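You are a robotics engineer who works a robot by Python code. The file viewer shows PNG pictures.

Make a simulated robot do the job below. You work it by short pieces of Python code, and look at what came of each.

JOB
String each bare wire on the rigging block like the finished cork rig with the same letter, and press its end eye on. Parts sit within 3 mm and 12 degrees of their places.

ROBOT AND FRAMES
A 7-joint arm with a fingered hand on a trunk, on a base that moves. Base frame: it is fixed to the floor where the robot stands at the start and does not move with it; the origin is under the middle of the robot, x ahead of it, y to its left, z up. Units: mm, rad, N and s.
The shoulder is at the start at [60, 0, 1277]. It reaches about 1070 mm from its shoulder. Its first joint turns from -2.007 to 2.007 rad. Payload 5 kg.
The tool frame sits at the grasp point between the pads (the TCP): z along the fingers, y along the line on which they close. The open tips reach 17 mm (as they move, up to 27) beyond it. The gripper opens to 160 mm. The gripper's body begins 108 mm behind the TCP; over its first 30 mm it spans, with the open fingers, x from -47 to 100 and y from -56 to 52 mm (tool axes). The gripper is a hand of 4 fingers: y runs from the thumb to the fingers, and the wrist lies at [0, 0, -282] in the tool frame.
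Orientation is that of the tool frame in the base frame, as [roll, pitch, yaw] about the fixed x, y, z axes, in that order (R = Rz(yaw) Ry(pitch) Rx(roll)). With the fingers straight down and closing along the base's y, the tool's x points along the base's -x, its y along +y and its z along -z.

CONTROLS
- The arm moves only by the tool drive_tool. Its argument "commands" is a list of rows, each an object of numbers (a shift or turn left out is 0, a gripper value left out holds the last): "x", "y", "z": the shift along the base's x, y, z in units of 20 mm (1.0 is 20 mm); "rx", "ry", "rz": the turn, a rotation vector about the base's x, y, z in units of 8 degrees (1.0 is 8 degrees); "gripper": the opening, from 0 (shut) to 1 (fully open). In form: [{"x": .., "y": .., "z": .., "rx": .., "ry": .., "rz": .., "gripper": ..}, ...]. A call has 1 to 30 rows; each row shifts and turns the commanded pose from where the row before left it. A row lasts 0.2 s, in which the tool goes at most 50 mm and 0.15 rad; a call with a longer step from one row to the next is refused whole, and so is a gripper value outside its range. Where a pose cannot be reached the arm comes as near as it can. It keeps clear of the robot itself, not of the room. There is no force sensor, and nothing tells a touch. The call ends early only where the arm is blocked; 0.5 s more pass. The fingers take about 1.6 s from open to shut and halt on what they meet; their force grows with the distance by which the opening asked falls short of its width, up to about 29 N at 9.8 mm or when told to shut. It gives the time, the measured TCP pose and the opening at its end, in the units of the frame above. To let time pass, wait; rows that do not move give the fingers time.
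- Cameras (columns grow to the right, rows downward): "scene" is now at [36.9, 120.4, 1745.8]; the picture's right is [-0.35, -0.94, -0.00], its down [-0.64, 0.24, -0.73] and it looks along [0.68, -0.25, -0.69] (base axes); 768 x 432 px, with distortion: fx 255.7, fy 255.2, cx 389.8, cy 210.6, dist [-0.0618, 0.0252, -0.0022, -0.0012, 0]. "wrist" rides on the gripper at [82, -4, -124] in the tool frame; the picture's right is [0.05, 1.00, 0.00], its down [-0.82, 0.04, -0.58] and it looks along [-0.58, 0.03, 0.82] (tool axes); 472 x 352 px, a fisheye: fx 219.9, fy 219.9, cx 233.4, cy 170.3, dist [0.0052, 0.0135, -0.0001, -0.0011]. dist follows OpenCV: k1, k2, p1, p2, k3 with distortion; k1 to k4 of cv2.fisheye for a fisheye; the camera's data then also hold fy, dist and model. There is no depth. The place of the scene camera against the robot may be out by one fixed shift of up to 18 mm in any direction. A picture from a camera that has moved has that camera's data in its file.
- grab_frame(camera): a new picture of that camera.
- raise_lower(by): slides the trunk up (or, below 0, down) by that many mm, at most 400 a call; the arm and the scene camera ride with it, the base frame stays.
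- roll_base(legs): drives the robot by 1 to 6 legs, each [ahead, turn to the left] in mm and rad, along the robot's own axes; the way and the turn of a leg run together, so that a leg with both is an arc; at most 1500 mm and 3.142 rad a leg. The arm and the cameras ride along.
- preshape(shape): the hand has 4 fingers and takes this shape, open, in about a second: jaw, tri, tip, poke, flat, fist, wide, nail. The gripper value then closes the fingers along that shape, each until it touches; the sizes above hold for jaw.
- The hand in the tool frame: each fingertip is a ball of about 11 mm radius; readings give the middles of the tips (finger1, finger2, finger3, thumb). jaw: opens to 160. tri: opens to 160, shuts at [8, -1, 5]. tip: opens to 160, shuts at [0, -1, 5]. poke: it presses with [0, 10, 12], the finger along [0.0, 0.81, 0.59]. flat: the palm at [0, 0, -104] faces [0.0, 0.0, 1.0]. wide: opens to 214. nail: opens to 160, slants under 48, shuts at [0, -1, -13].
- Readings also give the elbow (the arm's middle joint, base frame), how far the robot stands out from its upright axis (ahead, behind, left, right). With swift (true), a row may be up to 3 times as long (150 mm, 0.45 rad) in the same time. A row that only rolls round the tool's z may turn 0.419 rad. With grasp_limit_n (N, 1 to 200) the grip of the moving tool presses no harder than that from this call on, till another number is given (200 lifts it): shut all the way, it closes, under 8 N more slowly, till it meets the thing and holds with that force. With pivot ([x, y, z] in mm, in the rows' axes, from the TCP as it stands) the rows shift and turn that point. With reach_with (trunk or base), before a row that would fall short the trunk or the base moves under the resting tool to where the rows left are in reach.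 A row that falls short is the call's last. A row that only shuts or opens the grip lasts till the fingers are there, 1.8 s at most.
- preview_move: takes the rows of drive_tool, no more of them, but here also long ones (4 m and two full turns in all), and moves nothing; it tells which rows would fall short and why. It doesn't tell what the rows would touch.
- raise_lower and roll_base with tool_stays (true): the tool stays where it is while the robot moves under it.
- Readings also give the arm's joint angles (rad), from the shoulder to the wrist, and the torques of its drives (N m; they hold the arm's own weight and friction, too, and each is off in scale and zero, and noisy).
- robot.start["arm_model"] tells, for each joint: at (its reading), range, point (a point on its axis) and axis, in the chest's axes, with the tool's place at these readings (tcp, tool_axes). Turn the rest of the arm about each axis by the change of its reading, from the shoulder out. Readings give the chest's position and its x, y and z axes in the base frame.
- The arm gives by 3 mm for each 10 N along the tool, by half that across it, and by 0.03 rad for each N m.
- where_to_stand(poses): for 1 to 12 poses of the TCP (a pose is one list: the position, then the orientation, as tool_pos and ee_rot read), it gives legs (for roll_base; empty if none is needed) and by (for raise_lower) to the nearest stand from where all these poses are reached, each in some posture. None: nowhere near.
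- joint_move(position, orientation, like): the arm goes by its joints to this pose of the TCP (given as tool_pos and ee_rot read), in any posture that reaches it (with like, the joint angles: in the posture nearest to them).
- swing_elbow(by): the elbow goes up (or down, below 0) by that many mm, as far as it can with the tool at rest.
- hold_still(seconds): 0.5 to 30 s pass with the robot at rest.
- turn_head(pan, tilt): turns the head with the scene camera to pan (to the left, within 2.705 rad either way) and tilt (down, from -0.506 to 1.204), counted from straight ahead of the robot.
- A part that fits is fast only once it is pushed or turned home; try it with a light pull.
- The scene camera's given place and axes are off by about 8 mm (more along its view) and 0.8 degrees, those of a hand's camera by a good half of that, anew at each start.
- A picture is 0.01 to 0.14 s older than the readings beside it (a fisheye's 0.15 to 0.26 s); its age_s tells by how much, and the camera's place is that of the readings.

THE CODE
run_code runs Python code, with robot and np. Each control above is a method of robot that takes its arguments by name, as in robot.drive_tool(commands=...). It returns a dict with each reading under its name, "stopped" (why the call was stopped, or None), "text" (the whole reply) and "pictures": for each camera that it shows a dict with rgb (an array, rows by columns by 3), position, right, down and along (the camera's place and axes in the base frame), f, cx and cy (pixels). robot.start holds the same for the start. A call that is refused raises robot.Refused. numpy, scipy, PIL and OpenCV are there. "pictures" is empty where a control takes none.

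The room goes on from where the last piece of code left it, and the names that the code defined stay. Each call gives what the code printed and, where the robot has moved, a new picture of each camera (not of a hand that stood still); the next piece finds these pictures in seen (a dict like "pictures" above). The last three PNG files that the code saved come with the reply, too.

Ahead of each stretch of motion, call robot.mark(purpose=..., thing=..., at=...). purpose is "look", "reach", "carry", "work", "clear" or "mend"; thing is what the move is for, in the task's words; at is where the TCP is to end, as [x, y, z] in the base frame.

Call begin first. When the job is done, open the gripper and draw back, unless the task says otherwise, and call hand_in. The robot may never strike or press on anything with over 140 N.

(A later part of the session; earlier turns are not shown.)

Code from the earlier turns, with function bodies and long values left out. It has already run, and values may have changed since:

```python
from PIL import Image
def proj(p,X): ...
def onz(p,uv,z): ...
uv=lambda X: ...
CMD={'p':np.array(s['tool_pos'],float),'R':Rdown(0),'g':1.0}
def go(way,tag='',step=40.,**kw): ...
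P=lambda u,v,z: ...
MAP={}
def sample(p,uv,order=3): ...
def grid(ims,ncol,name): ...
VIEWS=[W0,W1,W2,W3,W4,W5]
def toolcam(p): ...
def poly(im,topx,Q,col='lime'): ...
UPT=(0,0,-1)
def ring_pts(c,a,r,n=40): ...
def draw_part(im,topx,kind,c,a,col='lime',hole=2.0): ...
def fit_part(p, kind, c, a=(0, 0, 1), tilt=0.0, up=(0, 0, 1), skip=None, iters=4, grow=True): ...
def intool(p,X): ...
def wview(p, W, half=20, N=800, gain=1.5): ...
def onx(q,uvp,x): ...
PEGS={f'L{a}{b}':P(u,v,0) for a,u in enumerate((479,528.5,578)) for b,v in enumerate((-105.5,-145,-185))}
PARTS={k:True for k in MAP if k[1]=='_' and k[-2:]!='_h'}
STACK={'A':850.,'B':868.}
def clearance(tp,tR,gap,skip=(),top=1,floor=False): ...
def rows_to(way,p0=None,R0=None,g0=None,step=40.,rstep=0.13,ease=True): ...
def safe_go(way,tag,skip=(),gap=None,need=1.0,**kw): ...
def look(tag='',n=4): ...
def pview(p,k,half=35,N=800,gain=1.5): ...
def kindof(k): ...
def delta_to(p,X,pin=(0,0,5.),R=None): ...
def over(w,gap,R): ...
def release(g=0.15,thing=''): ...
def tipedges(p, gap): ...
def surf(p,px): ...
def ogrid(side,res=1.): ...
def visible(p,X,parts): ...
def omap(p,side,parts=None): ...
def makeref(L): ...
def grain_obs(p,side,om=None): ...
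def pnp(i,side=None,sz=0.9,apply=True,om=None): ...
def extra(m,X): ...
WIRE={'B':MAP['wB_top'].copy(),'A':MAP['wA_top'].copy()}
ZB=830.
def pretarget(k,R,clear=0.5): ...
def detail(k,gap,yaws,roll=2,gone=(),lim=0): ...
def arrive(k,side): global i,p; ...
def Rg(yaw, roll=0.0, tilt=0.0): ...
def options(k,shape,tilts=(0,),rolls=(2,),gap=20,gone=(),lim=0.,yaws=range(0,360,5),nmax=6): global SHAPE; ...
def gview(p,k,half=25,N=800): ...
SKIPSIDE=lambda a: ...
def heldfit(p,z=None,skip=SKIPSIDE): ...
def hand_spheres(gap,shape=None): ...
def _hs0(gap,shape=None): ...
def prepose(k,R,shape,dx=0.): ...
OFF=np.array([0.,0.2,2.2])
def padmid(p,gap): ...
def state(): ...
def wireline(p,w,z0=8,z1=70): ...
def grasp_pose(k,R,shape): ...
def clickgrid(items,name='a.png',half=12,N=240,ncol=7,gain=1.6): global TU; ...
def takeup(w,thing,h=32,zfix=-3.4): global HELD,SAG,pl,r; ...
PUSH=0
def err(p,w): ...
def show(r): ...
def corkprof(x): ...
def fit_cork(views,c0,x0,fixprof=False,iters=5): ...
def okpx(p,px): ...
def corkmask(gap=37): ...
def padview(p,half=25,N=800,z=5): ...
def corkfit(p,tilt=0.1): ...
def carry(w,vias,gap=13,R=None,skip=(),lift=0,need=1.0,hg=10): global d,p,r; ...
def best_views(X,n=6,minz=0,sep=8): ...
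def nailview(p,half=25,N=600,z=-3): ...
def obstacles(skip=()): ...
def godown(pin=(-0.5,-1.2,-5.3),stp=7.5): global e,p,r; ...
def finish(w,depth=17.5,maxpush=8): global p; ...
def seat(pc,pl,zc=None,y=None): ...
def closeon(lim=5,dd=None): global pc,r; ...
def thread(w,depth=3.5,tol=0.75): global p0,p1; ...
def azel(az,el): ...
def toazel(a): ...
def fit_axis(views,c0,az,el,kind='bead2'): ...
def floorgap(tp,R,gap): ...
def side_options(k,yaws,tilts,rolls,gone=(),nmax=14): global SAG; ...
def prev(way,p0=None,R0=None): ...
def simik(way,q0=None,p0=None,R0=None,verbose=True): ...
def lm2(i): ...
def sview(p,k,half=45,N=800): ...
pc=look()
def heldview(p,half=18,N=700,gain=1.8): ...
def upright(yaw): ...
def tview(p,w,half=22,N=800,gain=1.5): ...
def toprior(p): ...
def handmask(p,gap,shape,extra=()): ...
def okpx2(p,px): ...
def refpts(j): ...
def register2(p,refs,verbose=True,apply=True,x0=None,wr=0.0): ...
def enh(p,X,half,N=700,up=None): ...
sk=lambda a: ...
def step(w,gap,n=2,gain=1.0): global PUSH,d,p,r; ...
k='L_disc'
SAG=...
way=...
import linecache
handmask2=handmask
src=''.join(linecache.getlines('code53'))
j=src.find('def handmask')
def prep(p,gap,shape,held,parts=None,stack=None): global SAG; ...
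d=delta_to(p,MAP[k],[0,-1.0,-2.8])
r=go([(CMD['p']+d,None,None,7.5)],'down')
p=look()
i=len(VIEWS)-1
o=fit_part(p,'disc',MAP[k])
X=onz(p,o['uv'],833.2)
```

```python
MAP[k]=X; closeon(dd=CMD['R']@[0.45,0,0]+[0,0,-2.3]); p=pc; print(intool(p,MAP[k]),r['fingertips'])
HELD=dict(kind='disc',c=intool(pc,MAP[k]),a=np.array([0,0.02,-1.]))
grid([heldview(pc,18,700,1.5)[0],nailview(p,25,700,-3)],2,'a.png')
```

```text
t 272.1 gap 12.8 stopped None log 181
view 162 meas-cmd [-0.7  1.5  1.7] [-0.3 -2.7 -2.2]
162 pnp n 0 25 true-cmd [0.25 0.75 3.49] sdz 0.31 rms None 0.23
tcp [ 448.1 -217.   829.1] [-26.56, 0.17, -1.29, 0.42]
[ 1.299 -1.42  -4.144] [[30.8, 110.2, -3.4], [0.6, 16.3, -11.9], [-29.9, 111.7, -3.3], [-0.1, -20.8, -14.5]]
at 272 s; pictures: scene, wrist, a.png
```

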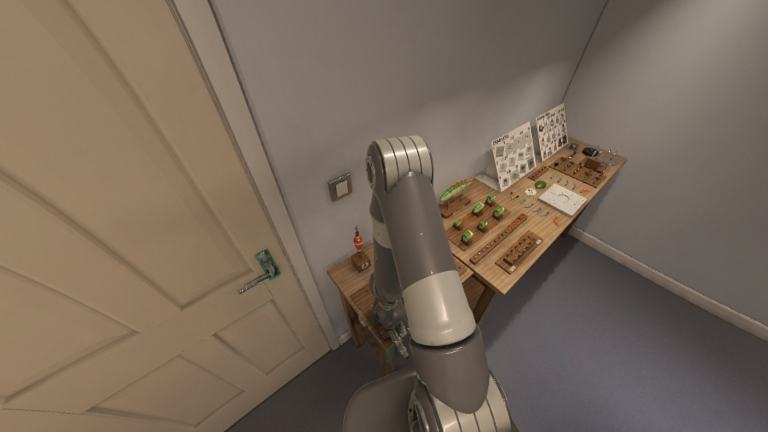

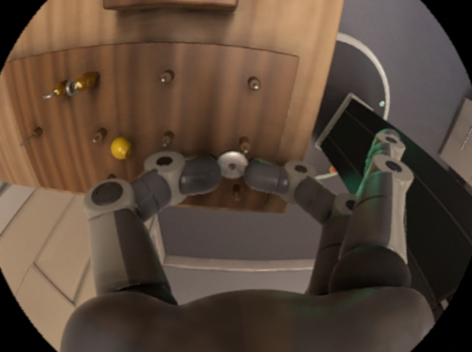

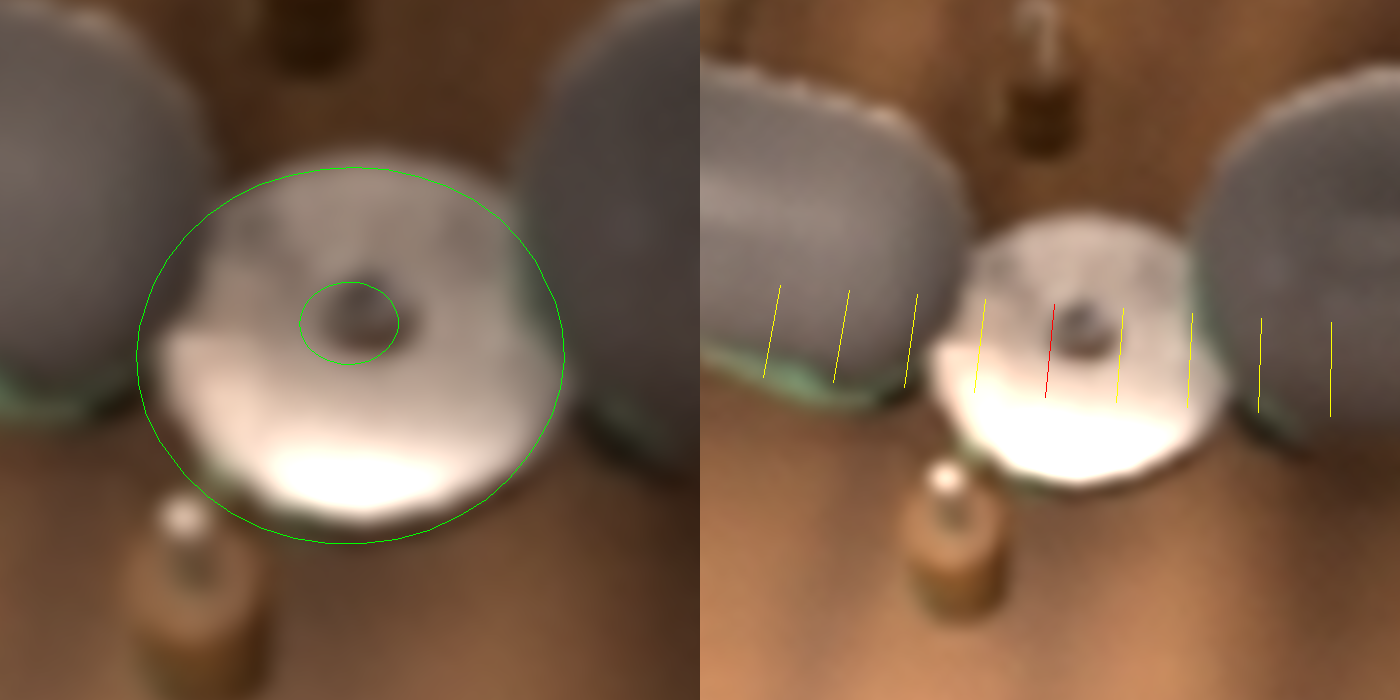

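```python
SAG=True; PARTS[k]=False
robot.mark(purpose='carry',thing='disc for wire B',at=list(WIRE['B']+[0,0,15]))
r=go([(CMD['p']+[0,0,32],None,0,8)],'lift'); pl=look(); print(r['fingertips'])
HELD['c']=np.array([1.0,-2.3,-3.6])
q=toolcam(pl); o=fit_part(q,'disc',HELD['c'],HELD['a'],tilt=0.2,up=UPT,skip=SKIPSIDE,grow=False); print(o['c'],o['a'],o['q'],o['n'])
grid([heldview(pc,18,700,1.5)[0],heldview(pl,18,700,1.5)[0]],2,'a.png')
```

```text
t 273.3 gap 12.4 stopped None log 182
view 163 meas-cmd [0.9 1.2 1.3] [-0.2 -1.9 -3.1]
[[30.1, 107.1, -0.5], [-0.2, 15.5, -11.1], [-30.0, 104.0, -0.3], [-0.1, -20.8, -14.5]]
[ 0.343 -1.593 -4.055] [-0.085  0.058 -0.995] 0.1437184668206411 30
at 273 s; pictures: scene, wrist, a.png
```

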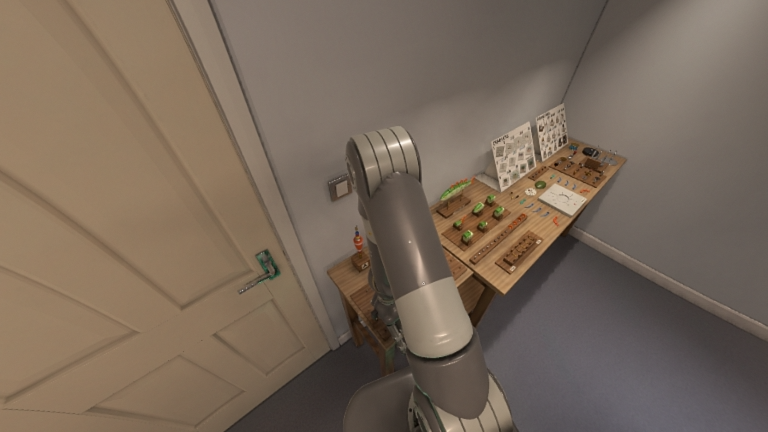

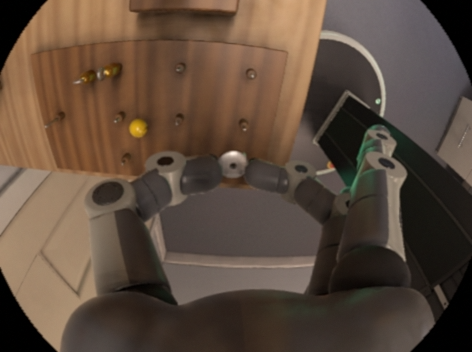

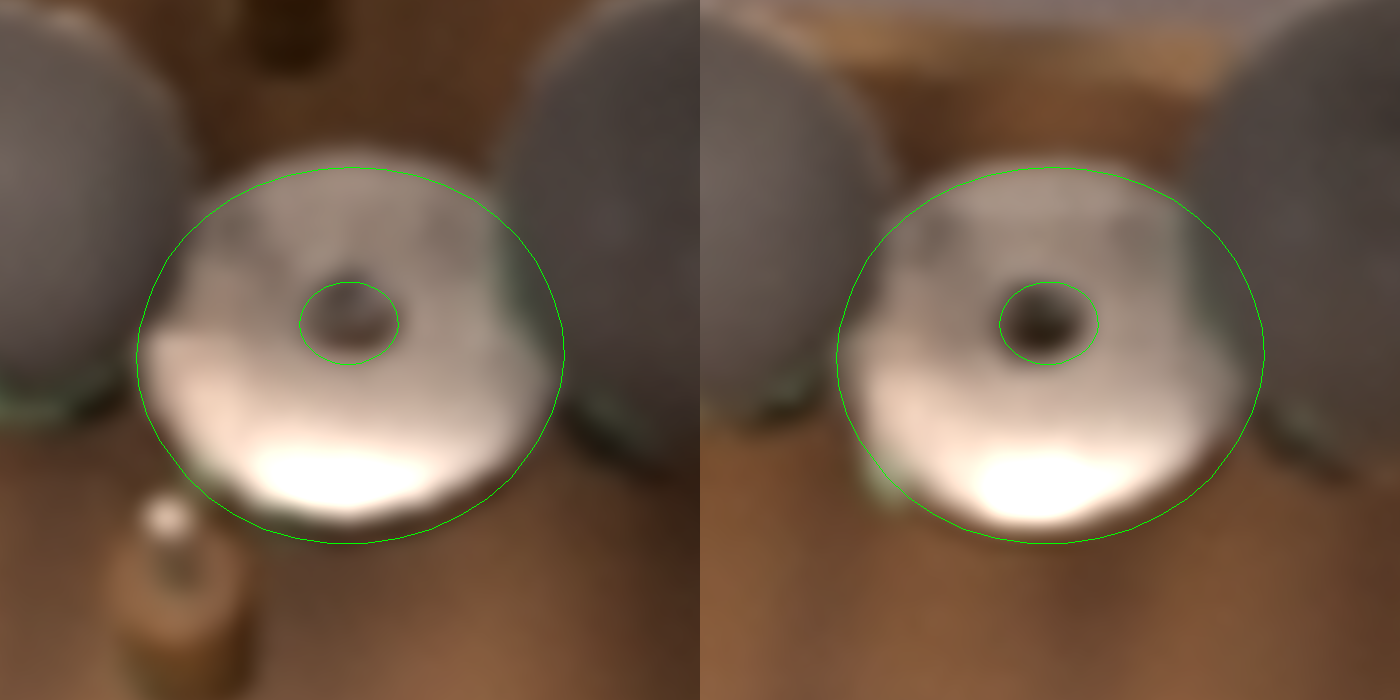

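```python
HELD['c']=np.array([0.6,-2.0,-3.05]); HELD['a']=np.array([0,0.02,-1.]); RB=Rg(45,1.2)
carry('B',[(P(484,-135,985),Rg(88,1.5),0,36),(P(495,-190,1058),Rg(72,1.5),0,32),(P(518,-300,1066),Rg(52,1.2),0,38)],R=RB,gap=15)
print(r['joint angles']); grid([wview(p,WIRE['B'],22,700)[0],heldview(p,18,700,1.5)[0]],2,'a.png')
```

```text
clear [(24.4, 'L01', 'finger'), (65.0, 'wireA', 'thumb'), (35.7, 'wireA', 'thumb'), (30.2, 'wireB', 'thumb'), (18.3, 'wireB', 'thumb')]
t 277.0 gap 12.4 stopped None log 183
view 164 meas-cmd [-0.1  0.8  1.5] [0.5 0.1 0.9]
reg n 8883 corr 0.98 true-cmd [-0.327 -0.035  1.463] [ 0.001 -0.001 -0.001]
wire-bore [  0.33   0.24 -14.26] tool [-0.39 -0.3  14.26]
[-0.281, 0.681, -0.906, 1.967, 0.431, 1.018, 2.325]
gap 14.26 goal px [350. 420.]
at 277 s; pictures: scene, wrist, a.png
```

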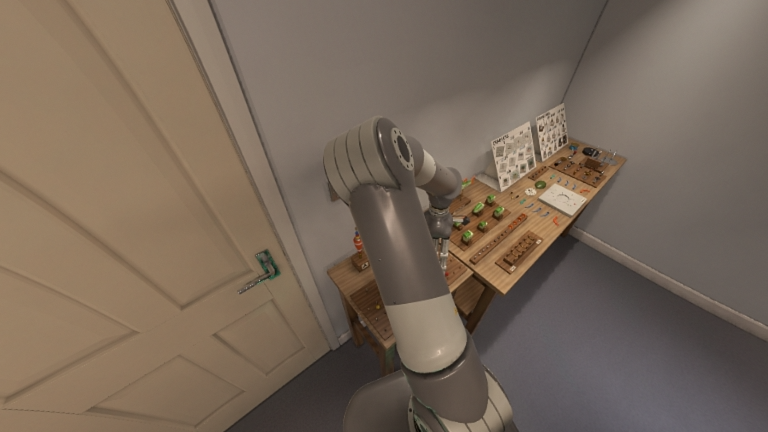

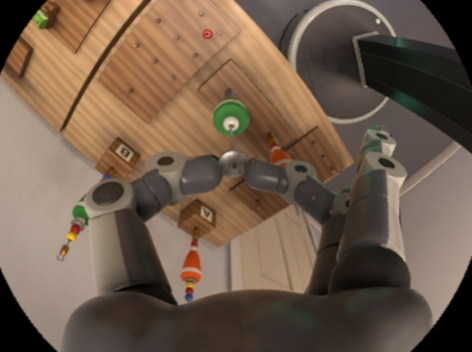

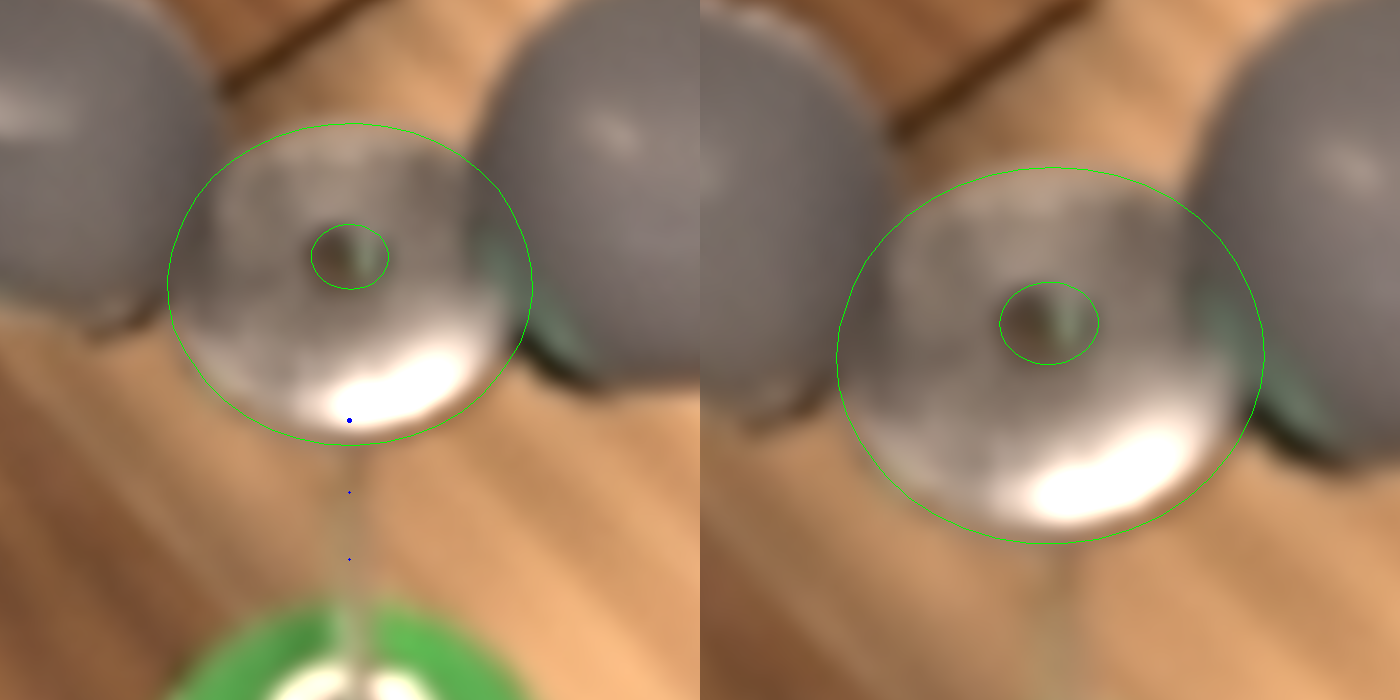

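```python
HELD['c']=np.array([0.55,-1.85,-3.1]); d=err(p,'B'); thread('B',depth=5.5,tol=0.65)
```

```text
wire-bore [  0.37   0.09 -14.32] tool [-0.34 -0.45 14.31]
t 278.1 gap 12.4 stopped None log 184
view 165 meas-cmd [-0.7  0.8  0.9] [0.6 0.7 1.7]
wire-bore [ 0.18  0.04 -3.18] tool [-0.17 -0.14  3.18]
push change -6.3 N
t 279.0 gap 12.3 stopped None log 185
view 166 meas-cmd [-0.1  0.7  2.1] [0.8 0.4 0.7]
wire-bore [-0.11 -0.71  3.36] tool [ 0.49 -0.45 -3.37]
push change 0.5 N
gap 3.18 goal px [220. 203.]
gap -3.36 goal px [220. 153.]
at 279 s; pictures: scene, wrist, a.png
```

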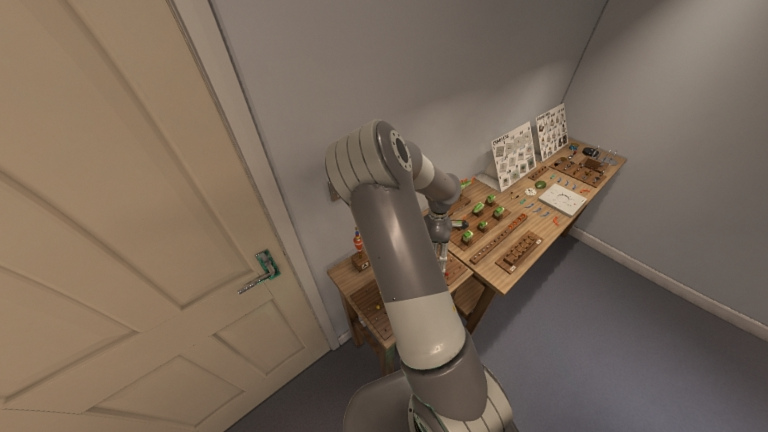

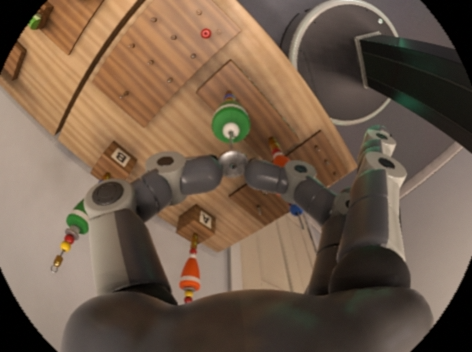

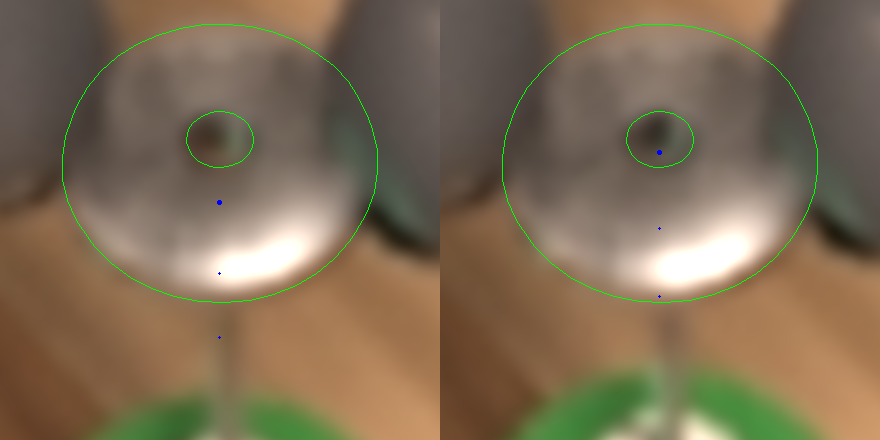

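```python
p0=step('B',-7.5,n=2,gain=0.45)
if PUSH<5 and d[2]>5.5 and abs(r['finger_gap']-12.4)<.8: p=step('B',-18,n=2,gain=0.45)
grid([wview(pp,WIRE['B'],18,600,gain=1.4)[0] for pp in (p0,p)],2,'a.png')
```

```text
t 279.7 gap 12.3 stopped None log 186
view 167 meas-cmd [-0.1  1.6  1.9] [0.3 0.8 1.7]
wire-bore [ 0.03 -0.06  8.71] tool [ 0.01  0.11 -8.71]
push change 2.6 N
t 280.5 gap 12.5 stopped None log 187
view 168 meas-cmd [0.3 0.7 2. ] [0.9 0.7 1.2]
wire-bore [-0.55 -0.06 17.92] tool [  0.49   0.63 -17.91]
push change -5.0 N
gap -8.71 goal px [300. 165.]
gap -17.92 goal px [300.  65.]
at 281 s; pictures: scene, wrist, a.png
```

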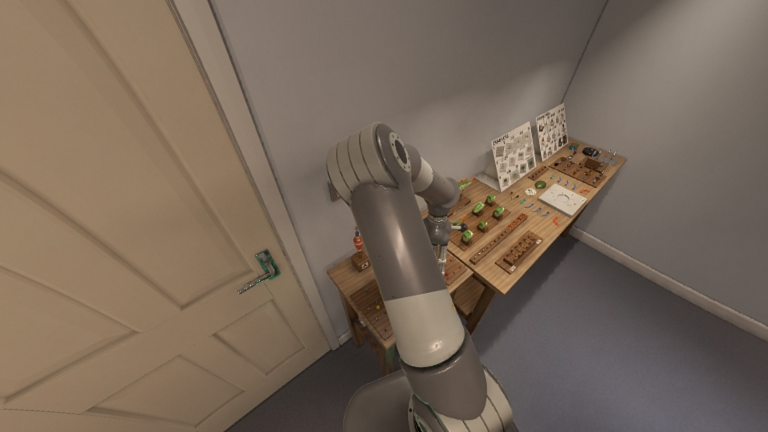

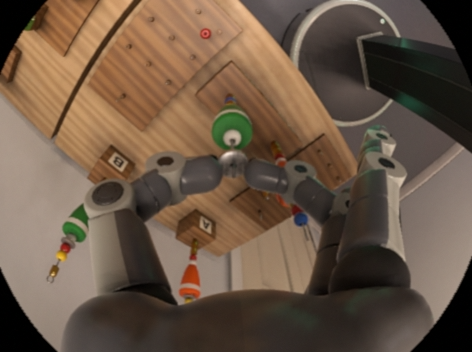

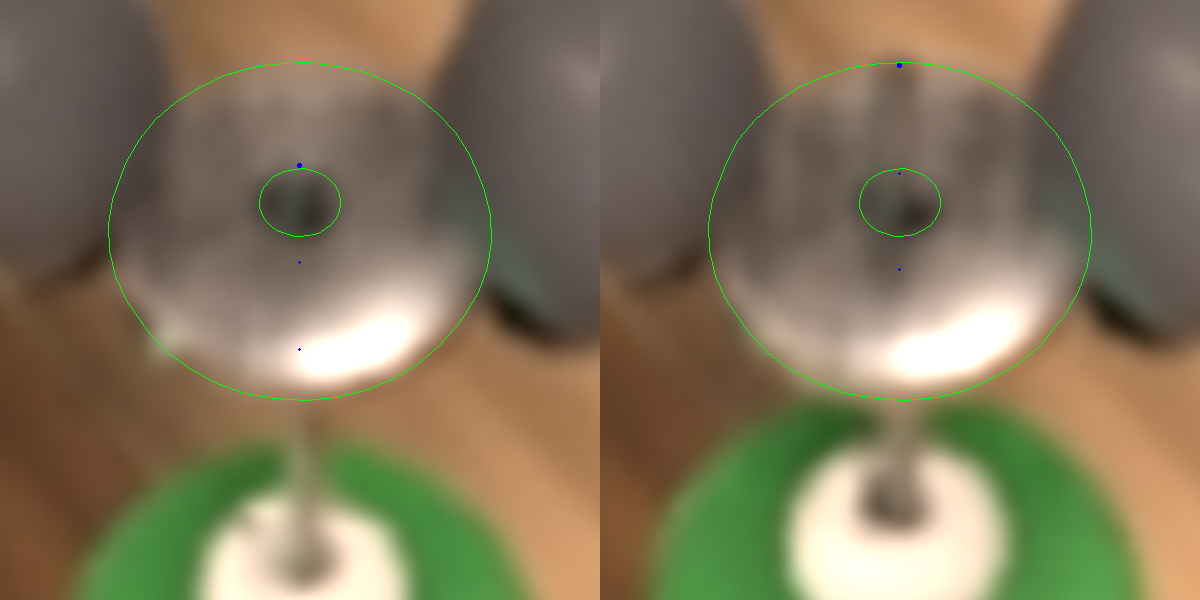

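```python
release(0.185,'disc on wire B'); STACK['B']=984; SAG=False
def ortho(j,c,half=45,N=720,z=ZB,gain=1.5):
    pp=VIEWS[j]; g=(np.arange(N)+.5)/N*2*half-half
    Q=np.array([[P(c[0]-a,c[1]-b,z) for b in (g[0],g[-1])] for a in (g[0],g[-1])]); s=np.linspace(0,1,N)
    X=Q[0,0]+s[:,None,None]*(Q[1,0]-Q[0,0])+s[None,:,None]*(Q[0,1]-Q[0,0])
    im=Image.fromarray(np.clip(sample(pp,proj(pp,X.reshape(-1,3))).reshape(N,N,3)*gain,0,255).astype(np.uint8))
    topx=lambda Y:np.array([[(c[1]-uv(y)[1]+half)/(2*half)*N,(c[0]-uv(y)[0]+half)/(2*half)*N] for y in [pp['position']+(y-pp['position'])*(z-pp['position'][2])/(y[2]-pp['position'][2]) for y in np.array(Y,float).reshape(-1,3)]])
    return im,topx
ims=[]
for j in (141,49,7,119):
    im,topx=ortho(j,(503,-452),45,720)
    for n in ('R00','R01','R10','R11'):
        X=PEGS[n]; poly(im,topx,ring_pts(X+[0,0,ZB+7.5],[0,0,1],3),'cyan'); poly(im,topx,ring_pts(X+[0,0,ZB+14],[0,0,1],1.2),'yellow'); poly(im,topx,ring_pts(X+[0,0,ZB],[0,0,1],3),'blue')
    draw_part(im,topx,'bead',MAP['R_red_f'],[0,0,1],hole=2.4); ims.append(im)
grid(ims,2,'a.png')
```

```text
t 282.0 gap 29.1 stopped None [-0.2, 25.7, -11.2] [0.1, -27.6, -14.1]
at 282 s; pictures: scene, wrist, a.png
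```

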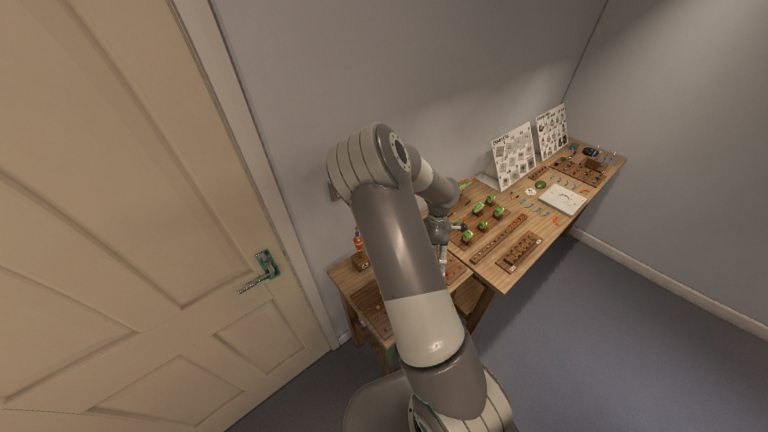

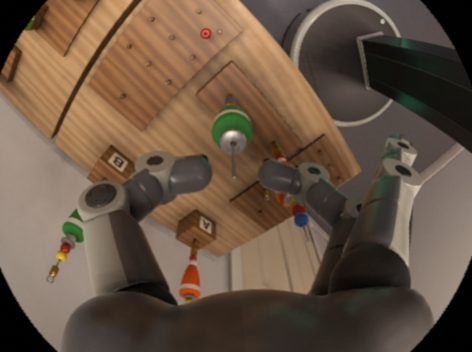

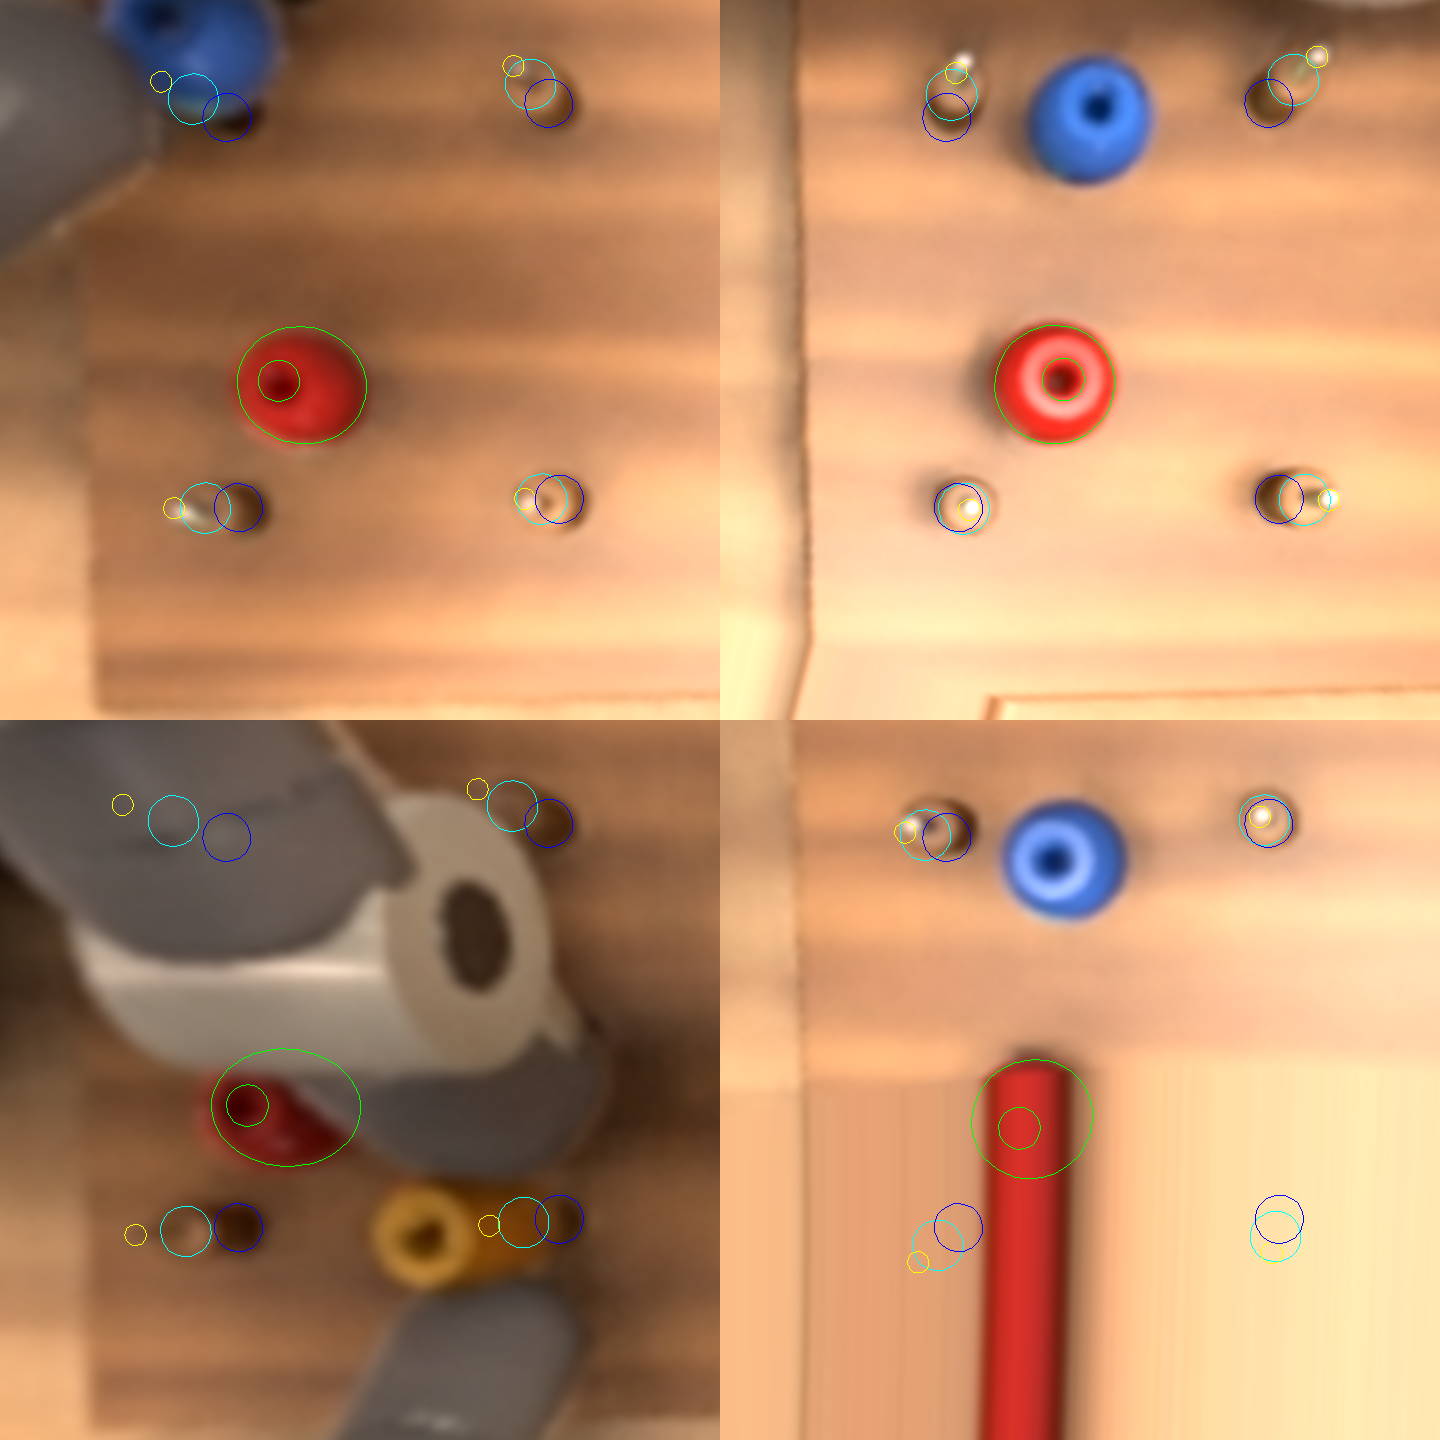

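```python
PEGS['R10']=P(534.1,-436.1,0); PEGS['R00']=P(484.4,-437.1,0)
k='R_red_f'; out=[]
def lowpose(k,R,c=(0,-1.1,-4.6),fg=0.):
    tp=MAP[k]-R@np.array(c); tp[2]+=fg-floorgap(tp,R,14); 
    # keep the bead on the tool's x=c[0] plane
    e=R.T@(MAP[k]-tp)-c; h=R[:,0].copy(); h[2]=0; tp=tp+h*e[0]/(h@R[:,0]); return tp
for y in list(range(120,146,2))+list(range(76,100,3)):
    for ti in (-25,-20,-15,-10,0,10,15,20):
        for ro in (1,3):
            R=Rg(y,ro,ti); tp=lowpose(k,R)
            c=min(clearance(tp,R,g_,skip=[k]) for g_ in (20,13,8)); SAG=True; c2=clearance(tp,R,8,skip=[k]); SAG=False
            out.append((c[0],y,ti,ro,c[1]+'/'+c[2],c2[0],c2[1],(R.T@(MAP[k]-tp)).round(1).tolist()))
out.sort(reverse=True)
for o in out[:22]: print(o)
```

```text
(2.6, 128, -15, 1, 'R10/thumb', 3.0, 'corkB', [-0.0, -1.1, -4.6])
(2.5, 130, -10, 1, 'R10/thumb', 1.7, 'table', [-0.0, -1.1, -4.8])
(2.4, 130, -15, 1, 'corkB/thumb', 4.0, 'corkB', [-0.0, -1.1, -4.6])
(2.2, 132, -10, 1, 'R01/finger', 1.7, 'table', [-0.0, -1.1, -4.8])
(1.9, 132, -15, 1, 'corkB/thumb', 3.6, 'corkB', [0.0, -1.1, -4.6])
(1.9, 91, 20, 1, 'R00/finger', 1.9, 'R00', [-0.0, -1.1, -4.4])
(1.8, 91, 20, 3, 'R10/thumb', 2.0, 'R00', [-0.0, -1.1, -4.1])
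(1.7, 134, -10, 3, 'R01/finger', 2.7, 'R01', [0.0, -1.1, -4.5])
(1.5, 128, -10, 1, 'R10/thumb', 1.9, 'table', [-0.0, -1.1, -4.8])
(1.4, 134, -15, 1, 'corkB/thumb', 3.2, 'R01', [0.0, -1.1, -4.6])
(1.3, 134, -10, 1, 'R01/finger', 1.7, 'table', [0.0, -1.1, -4.8])
(1.3, 132, -10, 3, 'corkB/palm', 1.3, 'corkB', [0.0, -1.1, -4.5])
(1.2, 136, -15, 1, 'corkB/thumb', 2.3, 'R01', [0.0, -1.1, -4.6])
(1.2, 88, 20, 3, 'R00/finger', 1.2, 'R00', [0.0, -1.1, -4.1])
(1.1, 88, 20, 1, 'R00/finger', 1.1, 'R00', [0.0, -1.1, -4.4])
(0.9, 126, -15, 1, 'corkB/palm', 0.9, 'corkB', [0.0, -1.1, -4.6])
(0.8, 136, -10, 3, 'R01/finger', 1.9, 'R01', [-0.0, -1.1, -4.5])
(0.8, 91, 15, 1, 'R10/thumb', 1.2, 'R00', [0.0, -1.1, -4.6])
(0.7, 132, 0, 3, 'R01/finger', -0.2, 'table', [-0.0, -1.1, -5.1])
(0.6, 130, -15, 3, 'corkB/palm', 0.6, 'corkB', [0.0, -1.1, -4.3])
(0.5, 91, 15, 3, 'R10/thumb', 1.2, 'R00', [0.0, -1.1, -4.3])
(0.4, 132, -15, 3, 'corkB/thumb', 1.6, 'corkB', [-0.0, -1.1, -4.3])
at 282 s; pictures: none, as the robot has not moved
```

```python
Rk=Rg(130,1,-10); tp=lowpose(k,Rk); PB=Rk.T@(MAP[k]-tp); print(uv(tp),PB,clearance(tp,Rk,20,skip=[k],top=8)); t=tp-OFF
robot.mark(purpose='reach',thing='red bead for wire B',at=list(t))
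c0=CMD['p'].copy()
way=[(c0+[0,0,30],None,None,15),(P(520,-400,1056),Rg(70,1,-2),0.15,30),(P(498,-468,1035),Rg(118,1,-8),0.125,30),(P(497,-468,900),Rk,0.125,36),(t+[0,0,40]+P(0,-6,0),Rk,0.125,20),(t+[0,0,21],Rk,0.125,12)]
simik(way); r=safe_go(way,'pre R_red_f',need=2); p=arrive(k,'R'); state(); print(intool(p,MAP[k]))
grid([pview(p,k,45,700)[0],nailview(p,25,700,-12)],2,'a.png')
```

```text
[ 498.944 -449.096  831.221] [-0.    -1.097 -4.771] [(2.5, 'R10', 'thumb'), (3.1, 'R01', 'finger'), (3.8, 'corkB', 'palm'), (4.1, 'R10', 'thumb'), (4.2, 'R01', 'finger'), (7.1, 'block', 'thumb'), (11.5, 'R00', 'finger'), (12.1, 'R00', 'finger')]
[-0.28  0.69 -0.9   1.97  0.45  1.    2.32] elbow [ 439.  -66. 1560.] wrist [ 536. -363. 1319.]
[-0.16  0.64 -0.82  1.92  0.31  0.97  1.95] elbow [ 420.  -93. 1572.] wrist [ 528. -392. 1337.]
[ 0.17  0.6  -0.54  1.92  0.28  0.7   1.17] elbow [ 382. -157. 1579.] wrist [ 484. -431. 1314.]
[ 0.43  0.81 -0.23  1.93  0.51  0.32  0.9 ] elbow [ 394. -240. 1517.] wrist [ 469. -428. 1177.]
[ 0.46  0.87 -0.18  1.94  0.56  0.24  0.9 ] elbow [ 400. -253. 1500.] wrist [ 471. -415. 1146.]
[ 0.48  0.9  -0.14  1.94  0.58  0.19  0.9 ] elbow [ 402. -262. 1488.] wrist [ 471. -409. 1127.]
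clear [(12.2, 'wireB', 'thumb'), (21.8, 'wireB', 'thumb'), (50.5, 'wireB', 'finger'), (18.8, 'corkB', 'thumb'), (6.5, 'corkB', 'thumb'), (1.8, 'corkB', 'thumb')]
Traceback (most recent call last):
  File "code209", line 5, in <module>
    simik(way); r=safe_go(way,'pre R_red_f',need=2); p=arrive(k,'R'); state(); print(intool(p,MAP[k]))
                  ~~~~~~~^^^^^^^^^^^^^^^^^^^^^^^^^^
  File "code42", line 28, in safe_go
    c=check(way,skip,gap); assert c>=need,('too close',c)
                                  ^^^^^^^
AssertionError: ('too close', 1.8)
at 282 s; pictures: none, as the robot has not moved
```

```python
_obst1=obstacles
def obstacles(skip=()):
    O=[o for o in _obst1(skip) if o[5] not in('corkA','corkB')]
    for w in 'AB':
        X=WIRE[w]; O+=[(X[0],X[1],z0,z1,rr,'cork'+w) for z0,z1,rr in ((953,960,19),(945,945,17.8),(936,936,16.3),(928,928,14.2),(920,920,11.8),(912,912,8.6))]
    return O
print(clearance(tp,Rk,20,skip=[k],top=5))
way[4]=(t+[0,0,40]+P(0,-8,0),Rk,0.125,20)
r=safe_go(way,'pre R_red_f',need=3); p=arrive(k,'R'); state(); print(intool(p,MAP[k]))
grid([pview(p,k,45,700)[0],nailview(p,25,700,-12)],2,'a.png')
```

```text
[(2.5, 'R10', 'thumb'), (3.1, 'R01', 'finger'), (4.1, 'R10', 'thumb'), (4.2, 'R01', 'finger'), (4.7, 'corkB', 'palm')]
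clear [(12.2, 'wireB', 'thumb'), (21.8, 'wireB', 'thumb'), (50.5, 'wireB', 'finger'), (19.6, 'corkB', 'thumb'), (12.5, 'corkB', 'thumb'), (6.6, 'corkB', 'palm')]
t 286.5 gap 19.8 stopped None log 189
view 169 meas-cmd [1.2 0.8 1.4] [ 0.4  2.2 -2.9]
169 pnp n 2 54 true-cmd [ 2.57 -0.83  3.64] sdz 0.23 rms 0.22 0.24
fit [ 499.2 -447.5  835.9] shift [-0.1  0.2  0. ] g 0.16 q 0.21 n 64
tcp [ 407.6 -536.3  853.7] tq [-32.84, -1.94, -4.87, 0.42] tips [0.3, 20.0, -12.9] [-0.2, -22.2, -14.3]
[-6.252  0.163 16.946]
at 287 s; pictures: scene, wrist, a.png
```

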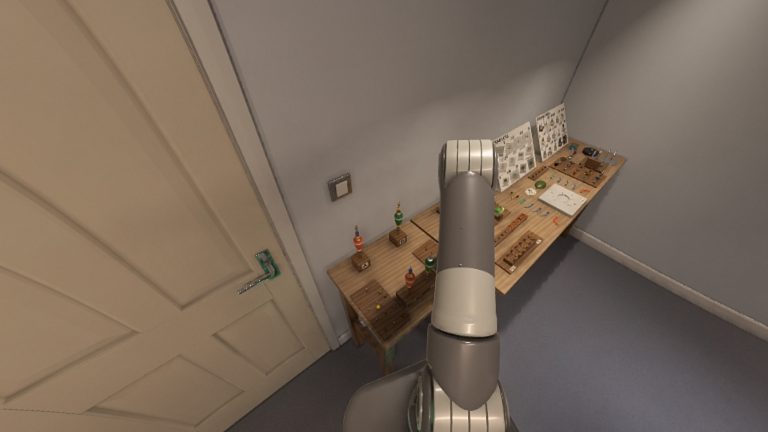

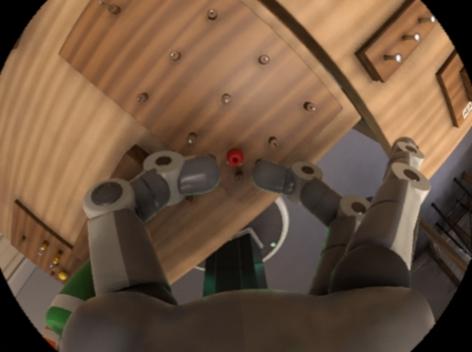

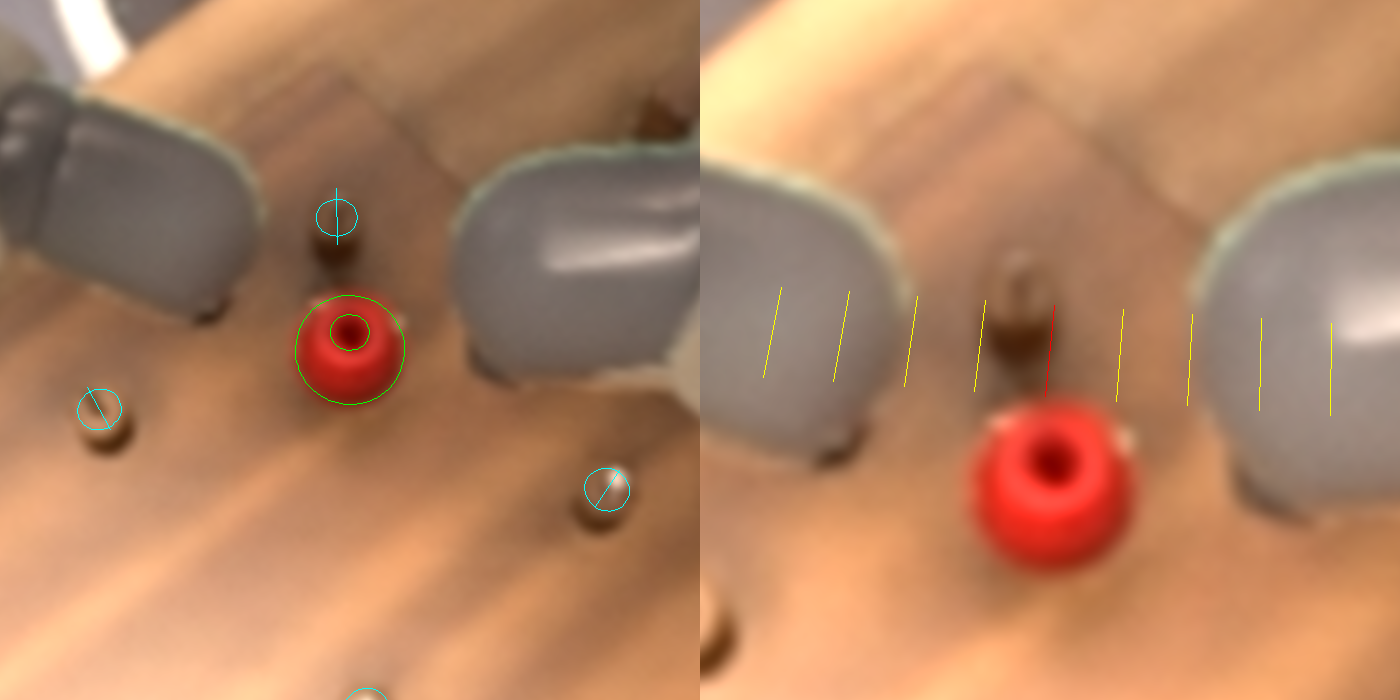

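```python
d=delta_to(p,MAP[k],[-0.1,-1.0,-4.8])
r=go([(CMD['p']+[d[0]*.9,d[1]*.9,-6],None,None,8),(CMD['p']+[d[0]*.9,d[1]*.9,d[2]],None,None,6)],'down'); p=arrive(k,'R'); state(); e=intool(p,MAP[k]); print(e)
grid([pview(p,k,45,700)[0],nailview(p,25,700,-5)],2,'a.png')
```

```text
part in tool [-6.25  0.16 16.95] move [ -2.51   1.23 -22.45]
t 287.7 gap 19.8 stopped None log 190
view 170 meas-cmd [1.3 0.8 0.8] [ 1.9  2.6 -2.8]
170 pnp n 2 48 true-cmd [2.79 0.07 3.14] sdz 0.22 rms 0.22 0.27
fit [ 499.3 -447.4  835.9] shift [0.1 0.  0. ] g 0.05 q 0.14 n 64
tcp [ 405.6 -534.3  830.7] tq [-34.5, -1.39, -4.0, 0.46] tips [0.3, 20.0, -12.9] [-0.2, -22.2, -14.3]
[ 0.444 -0.31  -5.199]
at 288 s; pictures: scene, wrist, a.png
```

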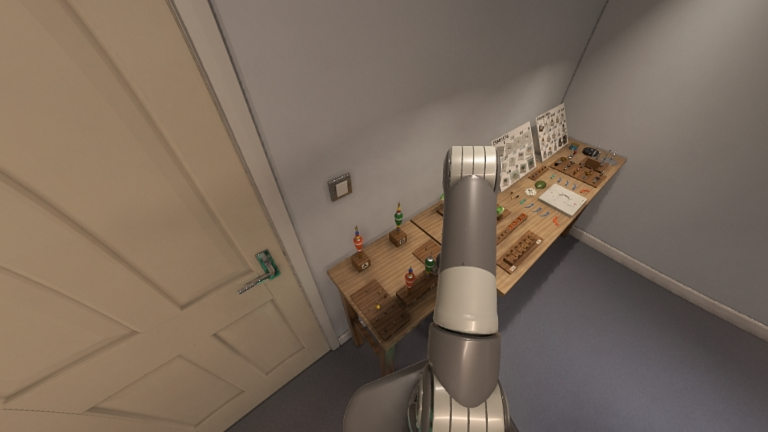

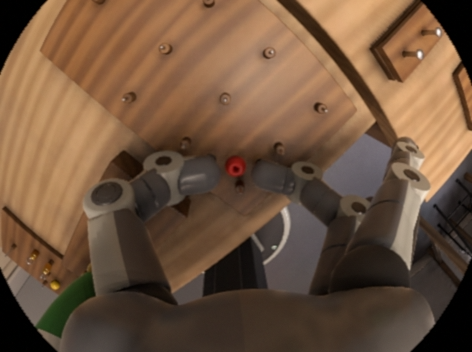

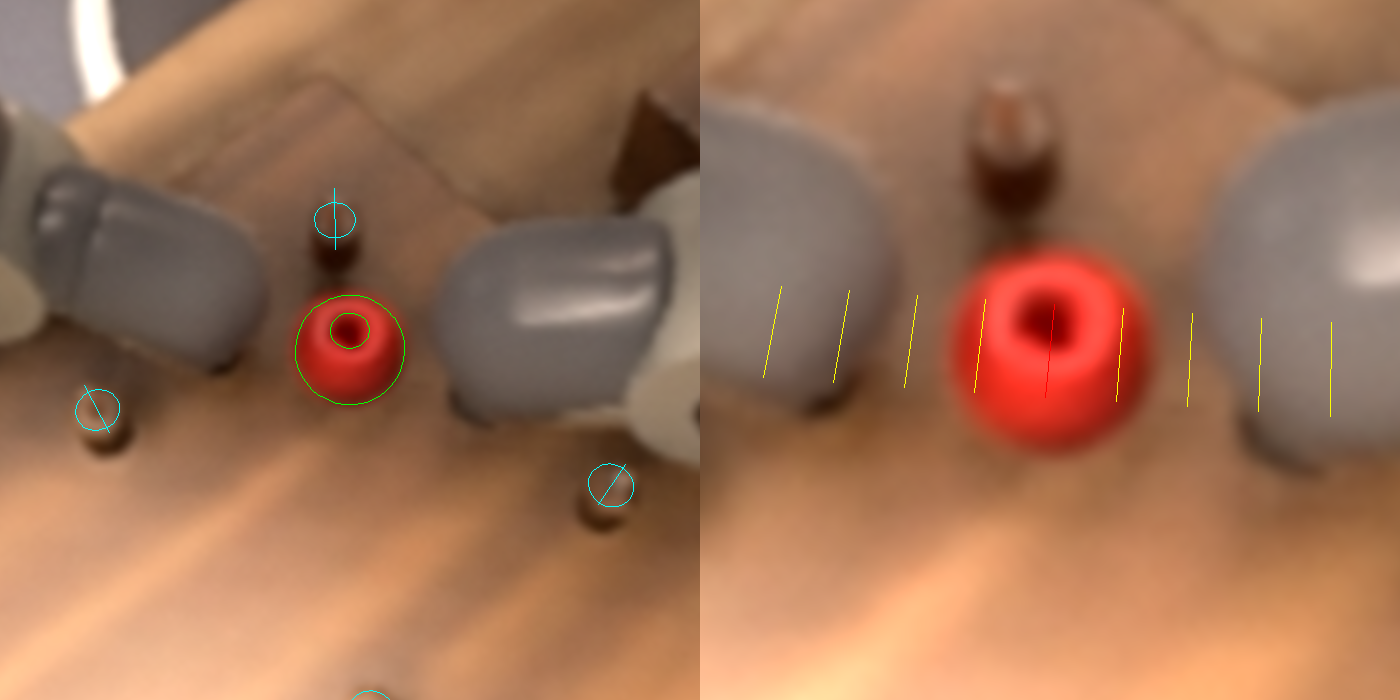

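```python
closeon(); takeup('B','red bead for wire B',h=24); print(HELD, r['fingertips']); c0_,c1_=seat(pc,pl)
grid([heldview(pc,15,600)[0],heldview(pl,15,600)[0]],2,'a.png')
```

```text
t 289.0 gap 8.6 stopped None [-0.5, 13.3, -12.8] [0.3, -17.5, -14.9]
view 171 meas-cmd [1.7 0.4 0.9] [ 0.5  0.2 -2.9]
171 pnp n 0 51 true-cmd [1.94 0.07 2.55] sdz 0.24 rms None 0.24
tcp [ 404.7 -534.3  830.1] [-33.59, -2.16, -4.37, 0.29]
{'kind': 'bead', 'c': array([ 0.975, -1.04 , -5.723]), 'a': array([ 0.173,  0.017, -0.985])}
t 290.0 gap 7.0 stopped None log 192
view 172 meas-cmd [0.6 0.2 1.8] [-0.2  0.6 -2. ]
held fit [ 0.21 -1.16 -3.4 ] g 0.30 q 0.14 n 33
{'kind': 'bead', 'c': array([ 0.209, -1.35 , -3.4  ]), 'a': array([ 0.173,  0.017, -0.985])} [[30.4, 101.9, 1.8], [-0.3, 12.4, -12.1], [-30.0, 110.6, -2.7], [-0.4, -16.7, -13.5]]
at grip [ 1.69 -1.45 -5.72] lifted [ 1.69 -1.26 -5.64] g 0.09 0.18
at 290 s; pictures: scene, wrist, a.png
```

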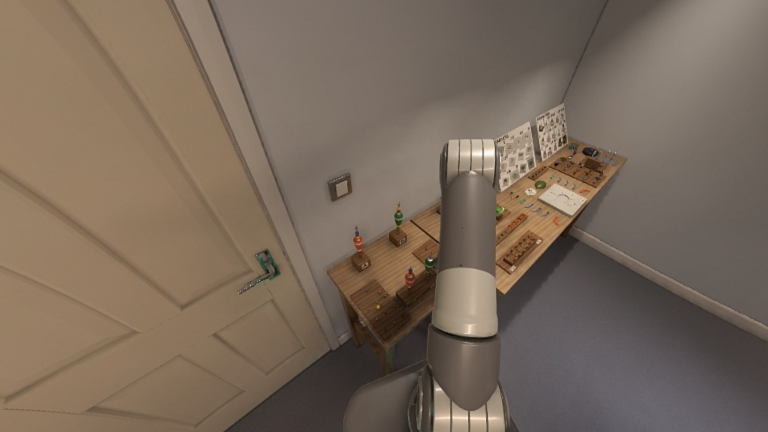

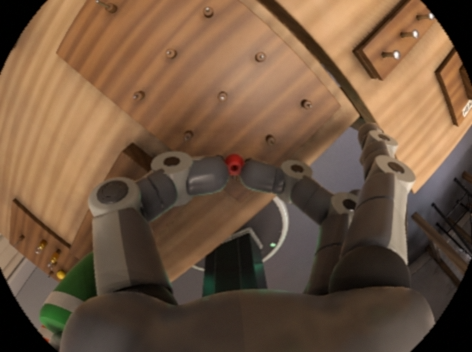

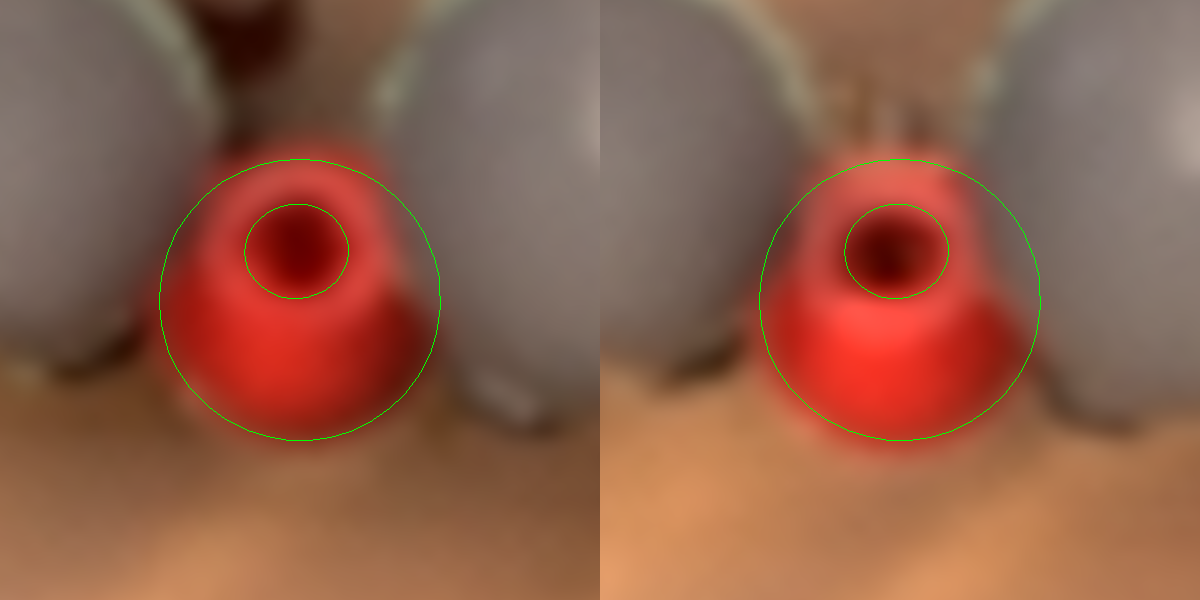

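```python
HELD['c']=np.array([0.8,-1.0,-4.3]); RB=upright(45)
carry('B',[(CMD['p']+[0,0,18]+P(0,-9,0),None,0,20),(P(497,-468,930),Rk,0,32),(P(500,-462,1030),Rg(105,1,-10),0,34),(P(520,-405,1058),Rg(62,1,-10),0,30)],R=RB,gap=15,need=3)
heldfit(p); grid([wview(p,WIRE['B'],18,600)[0],heldview(p,15,600)[0]],2,'a.png')
```

```text
clear [(8.5, 'corkB', 'palm'), (14.2, 'corkB', 'thumb'), (29.4, 'corkB', 'thumb'), (49.7, 'wireB', 'finger'), (32.3, 'wireB', 'finger'), (20.5, 'wireB', 'thumb')]
t 294.3 gap 7.0 stopped None log 193
view 173 meas-cmd [-0.6  0.9  2.4] [-2.4 -0.6 -0.6]
reg n 7302 corr 0.98 true-cmd [ 0.179 -1.069  3.458] [-0.    -0.001 -0.003]
wire-bore [ -0.18   1.27 -16.26] tool [-3.38  0.87 15.93]
held fit [ 1.6  -0.55 -4.3 ] g 0.36 q 0.20 n 31
gap 16.26 goal px [300. 383.]
at 294 s; pictures: scene, wrist, a.png
```

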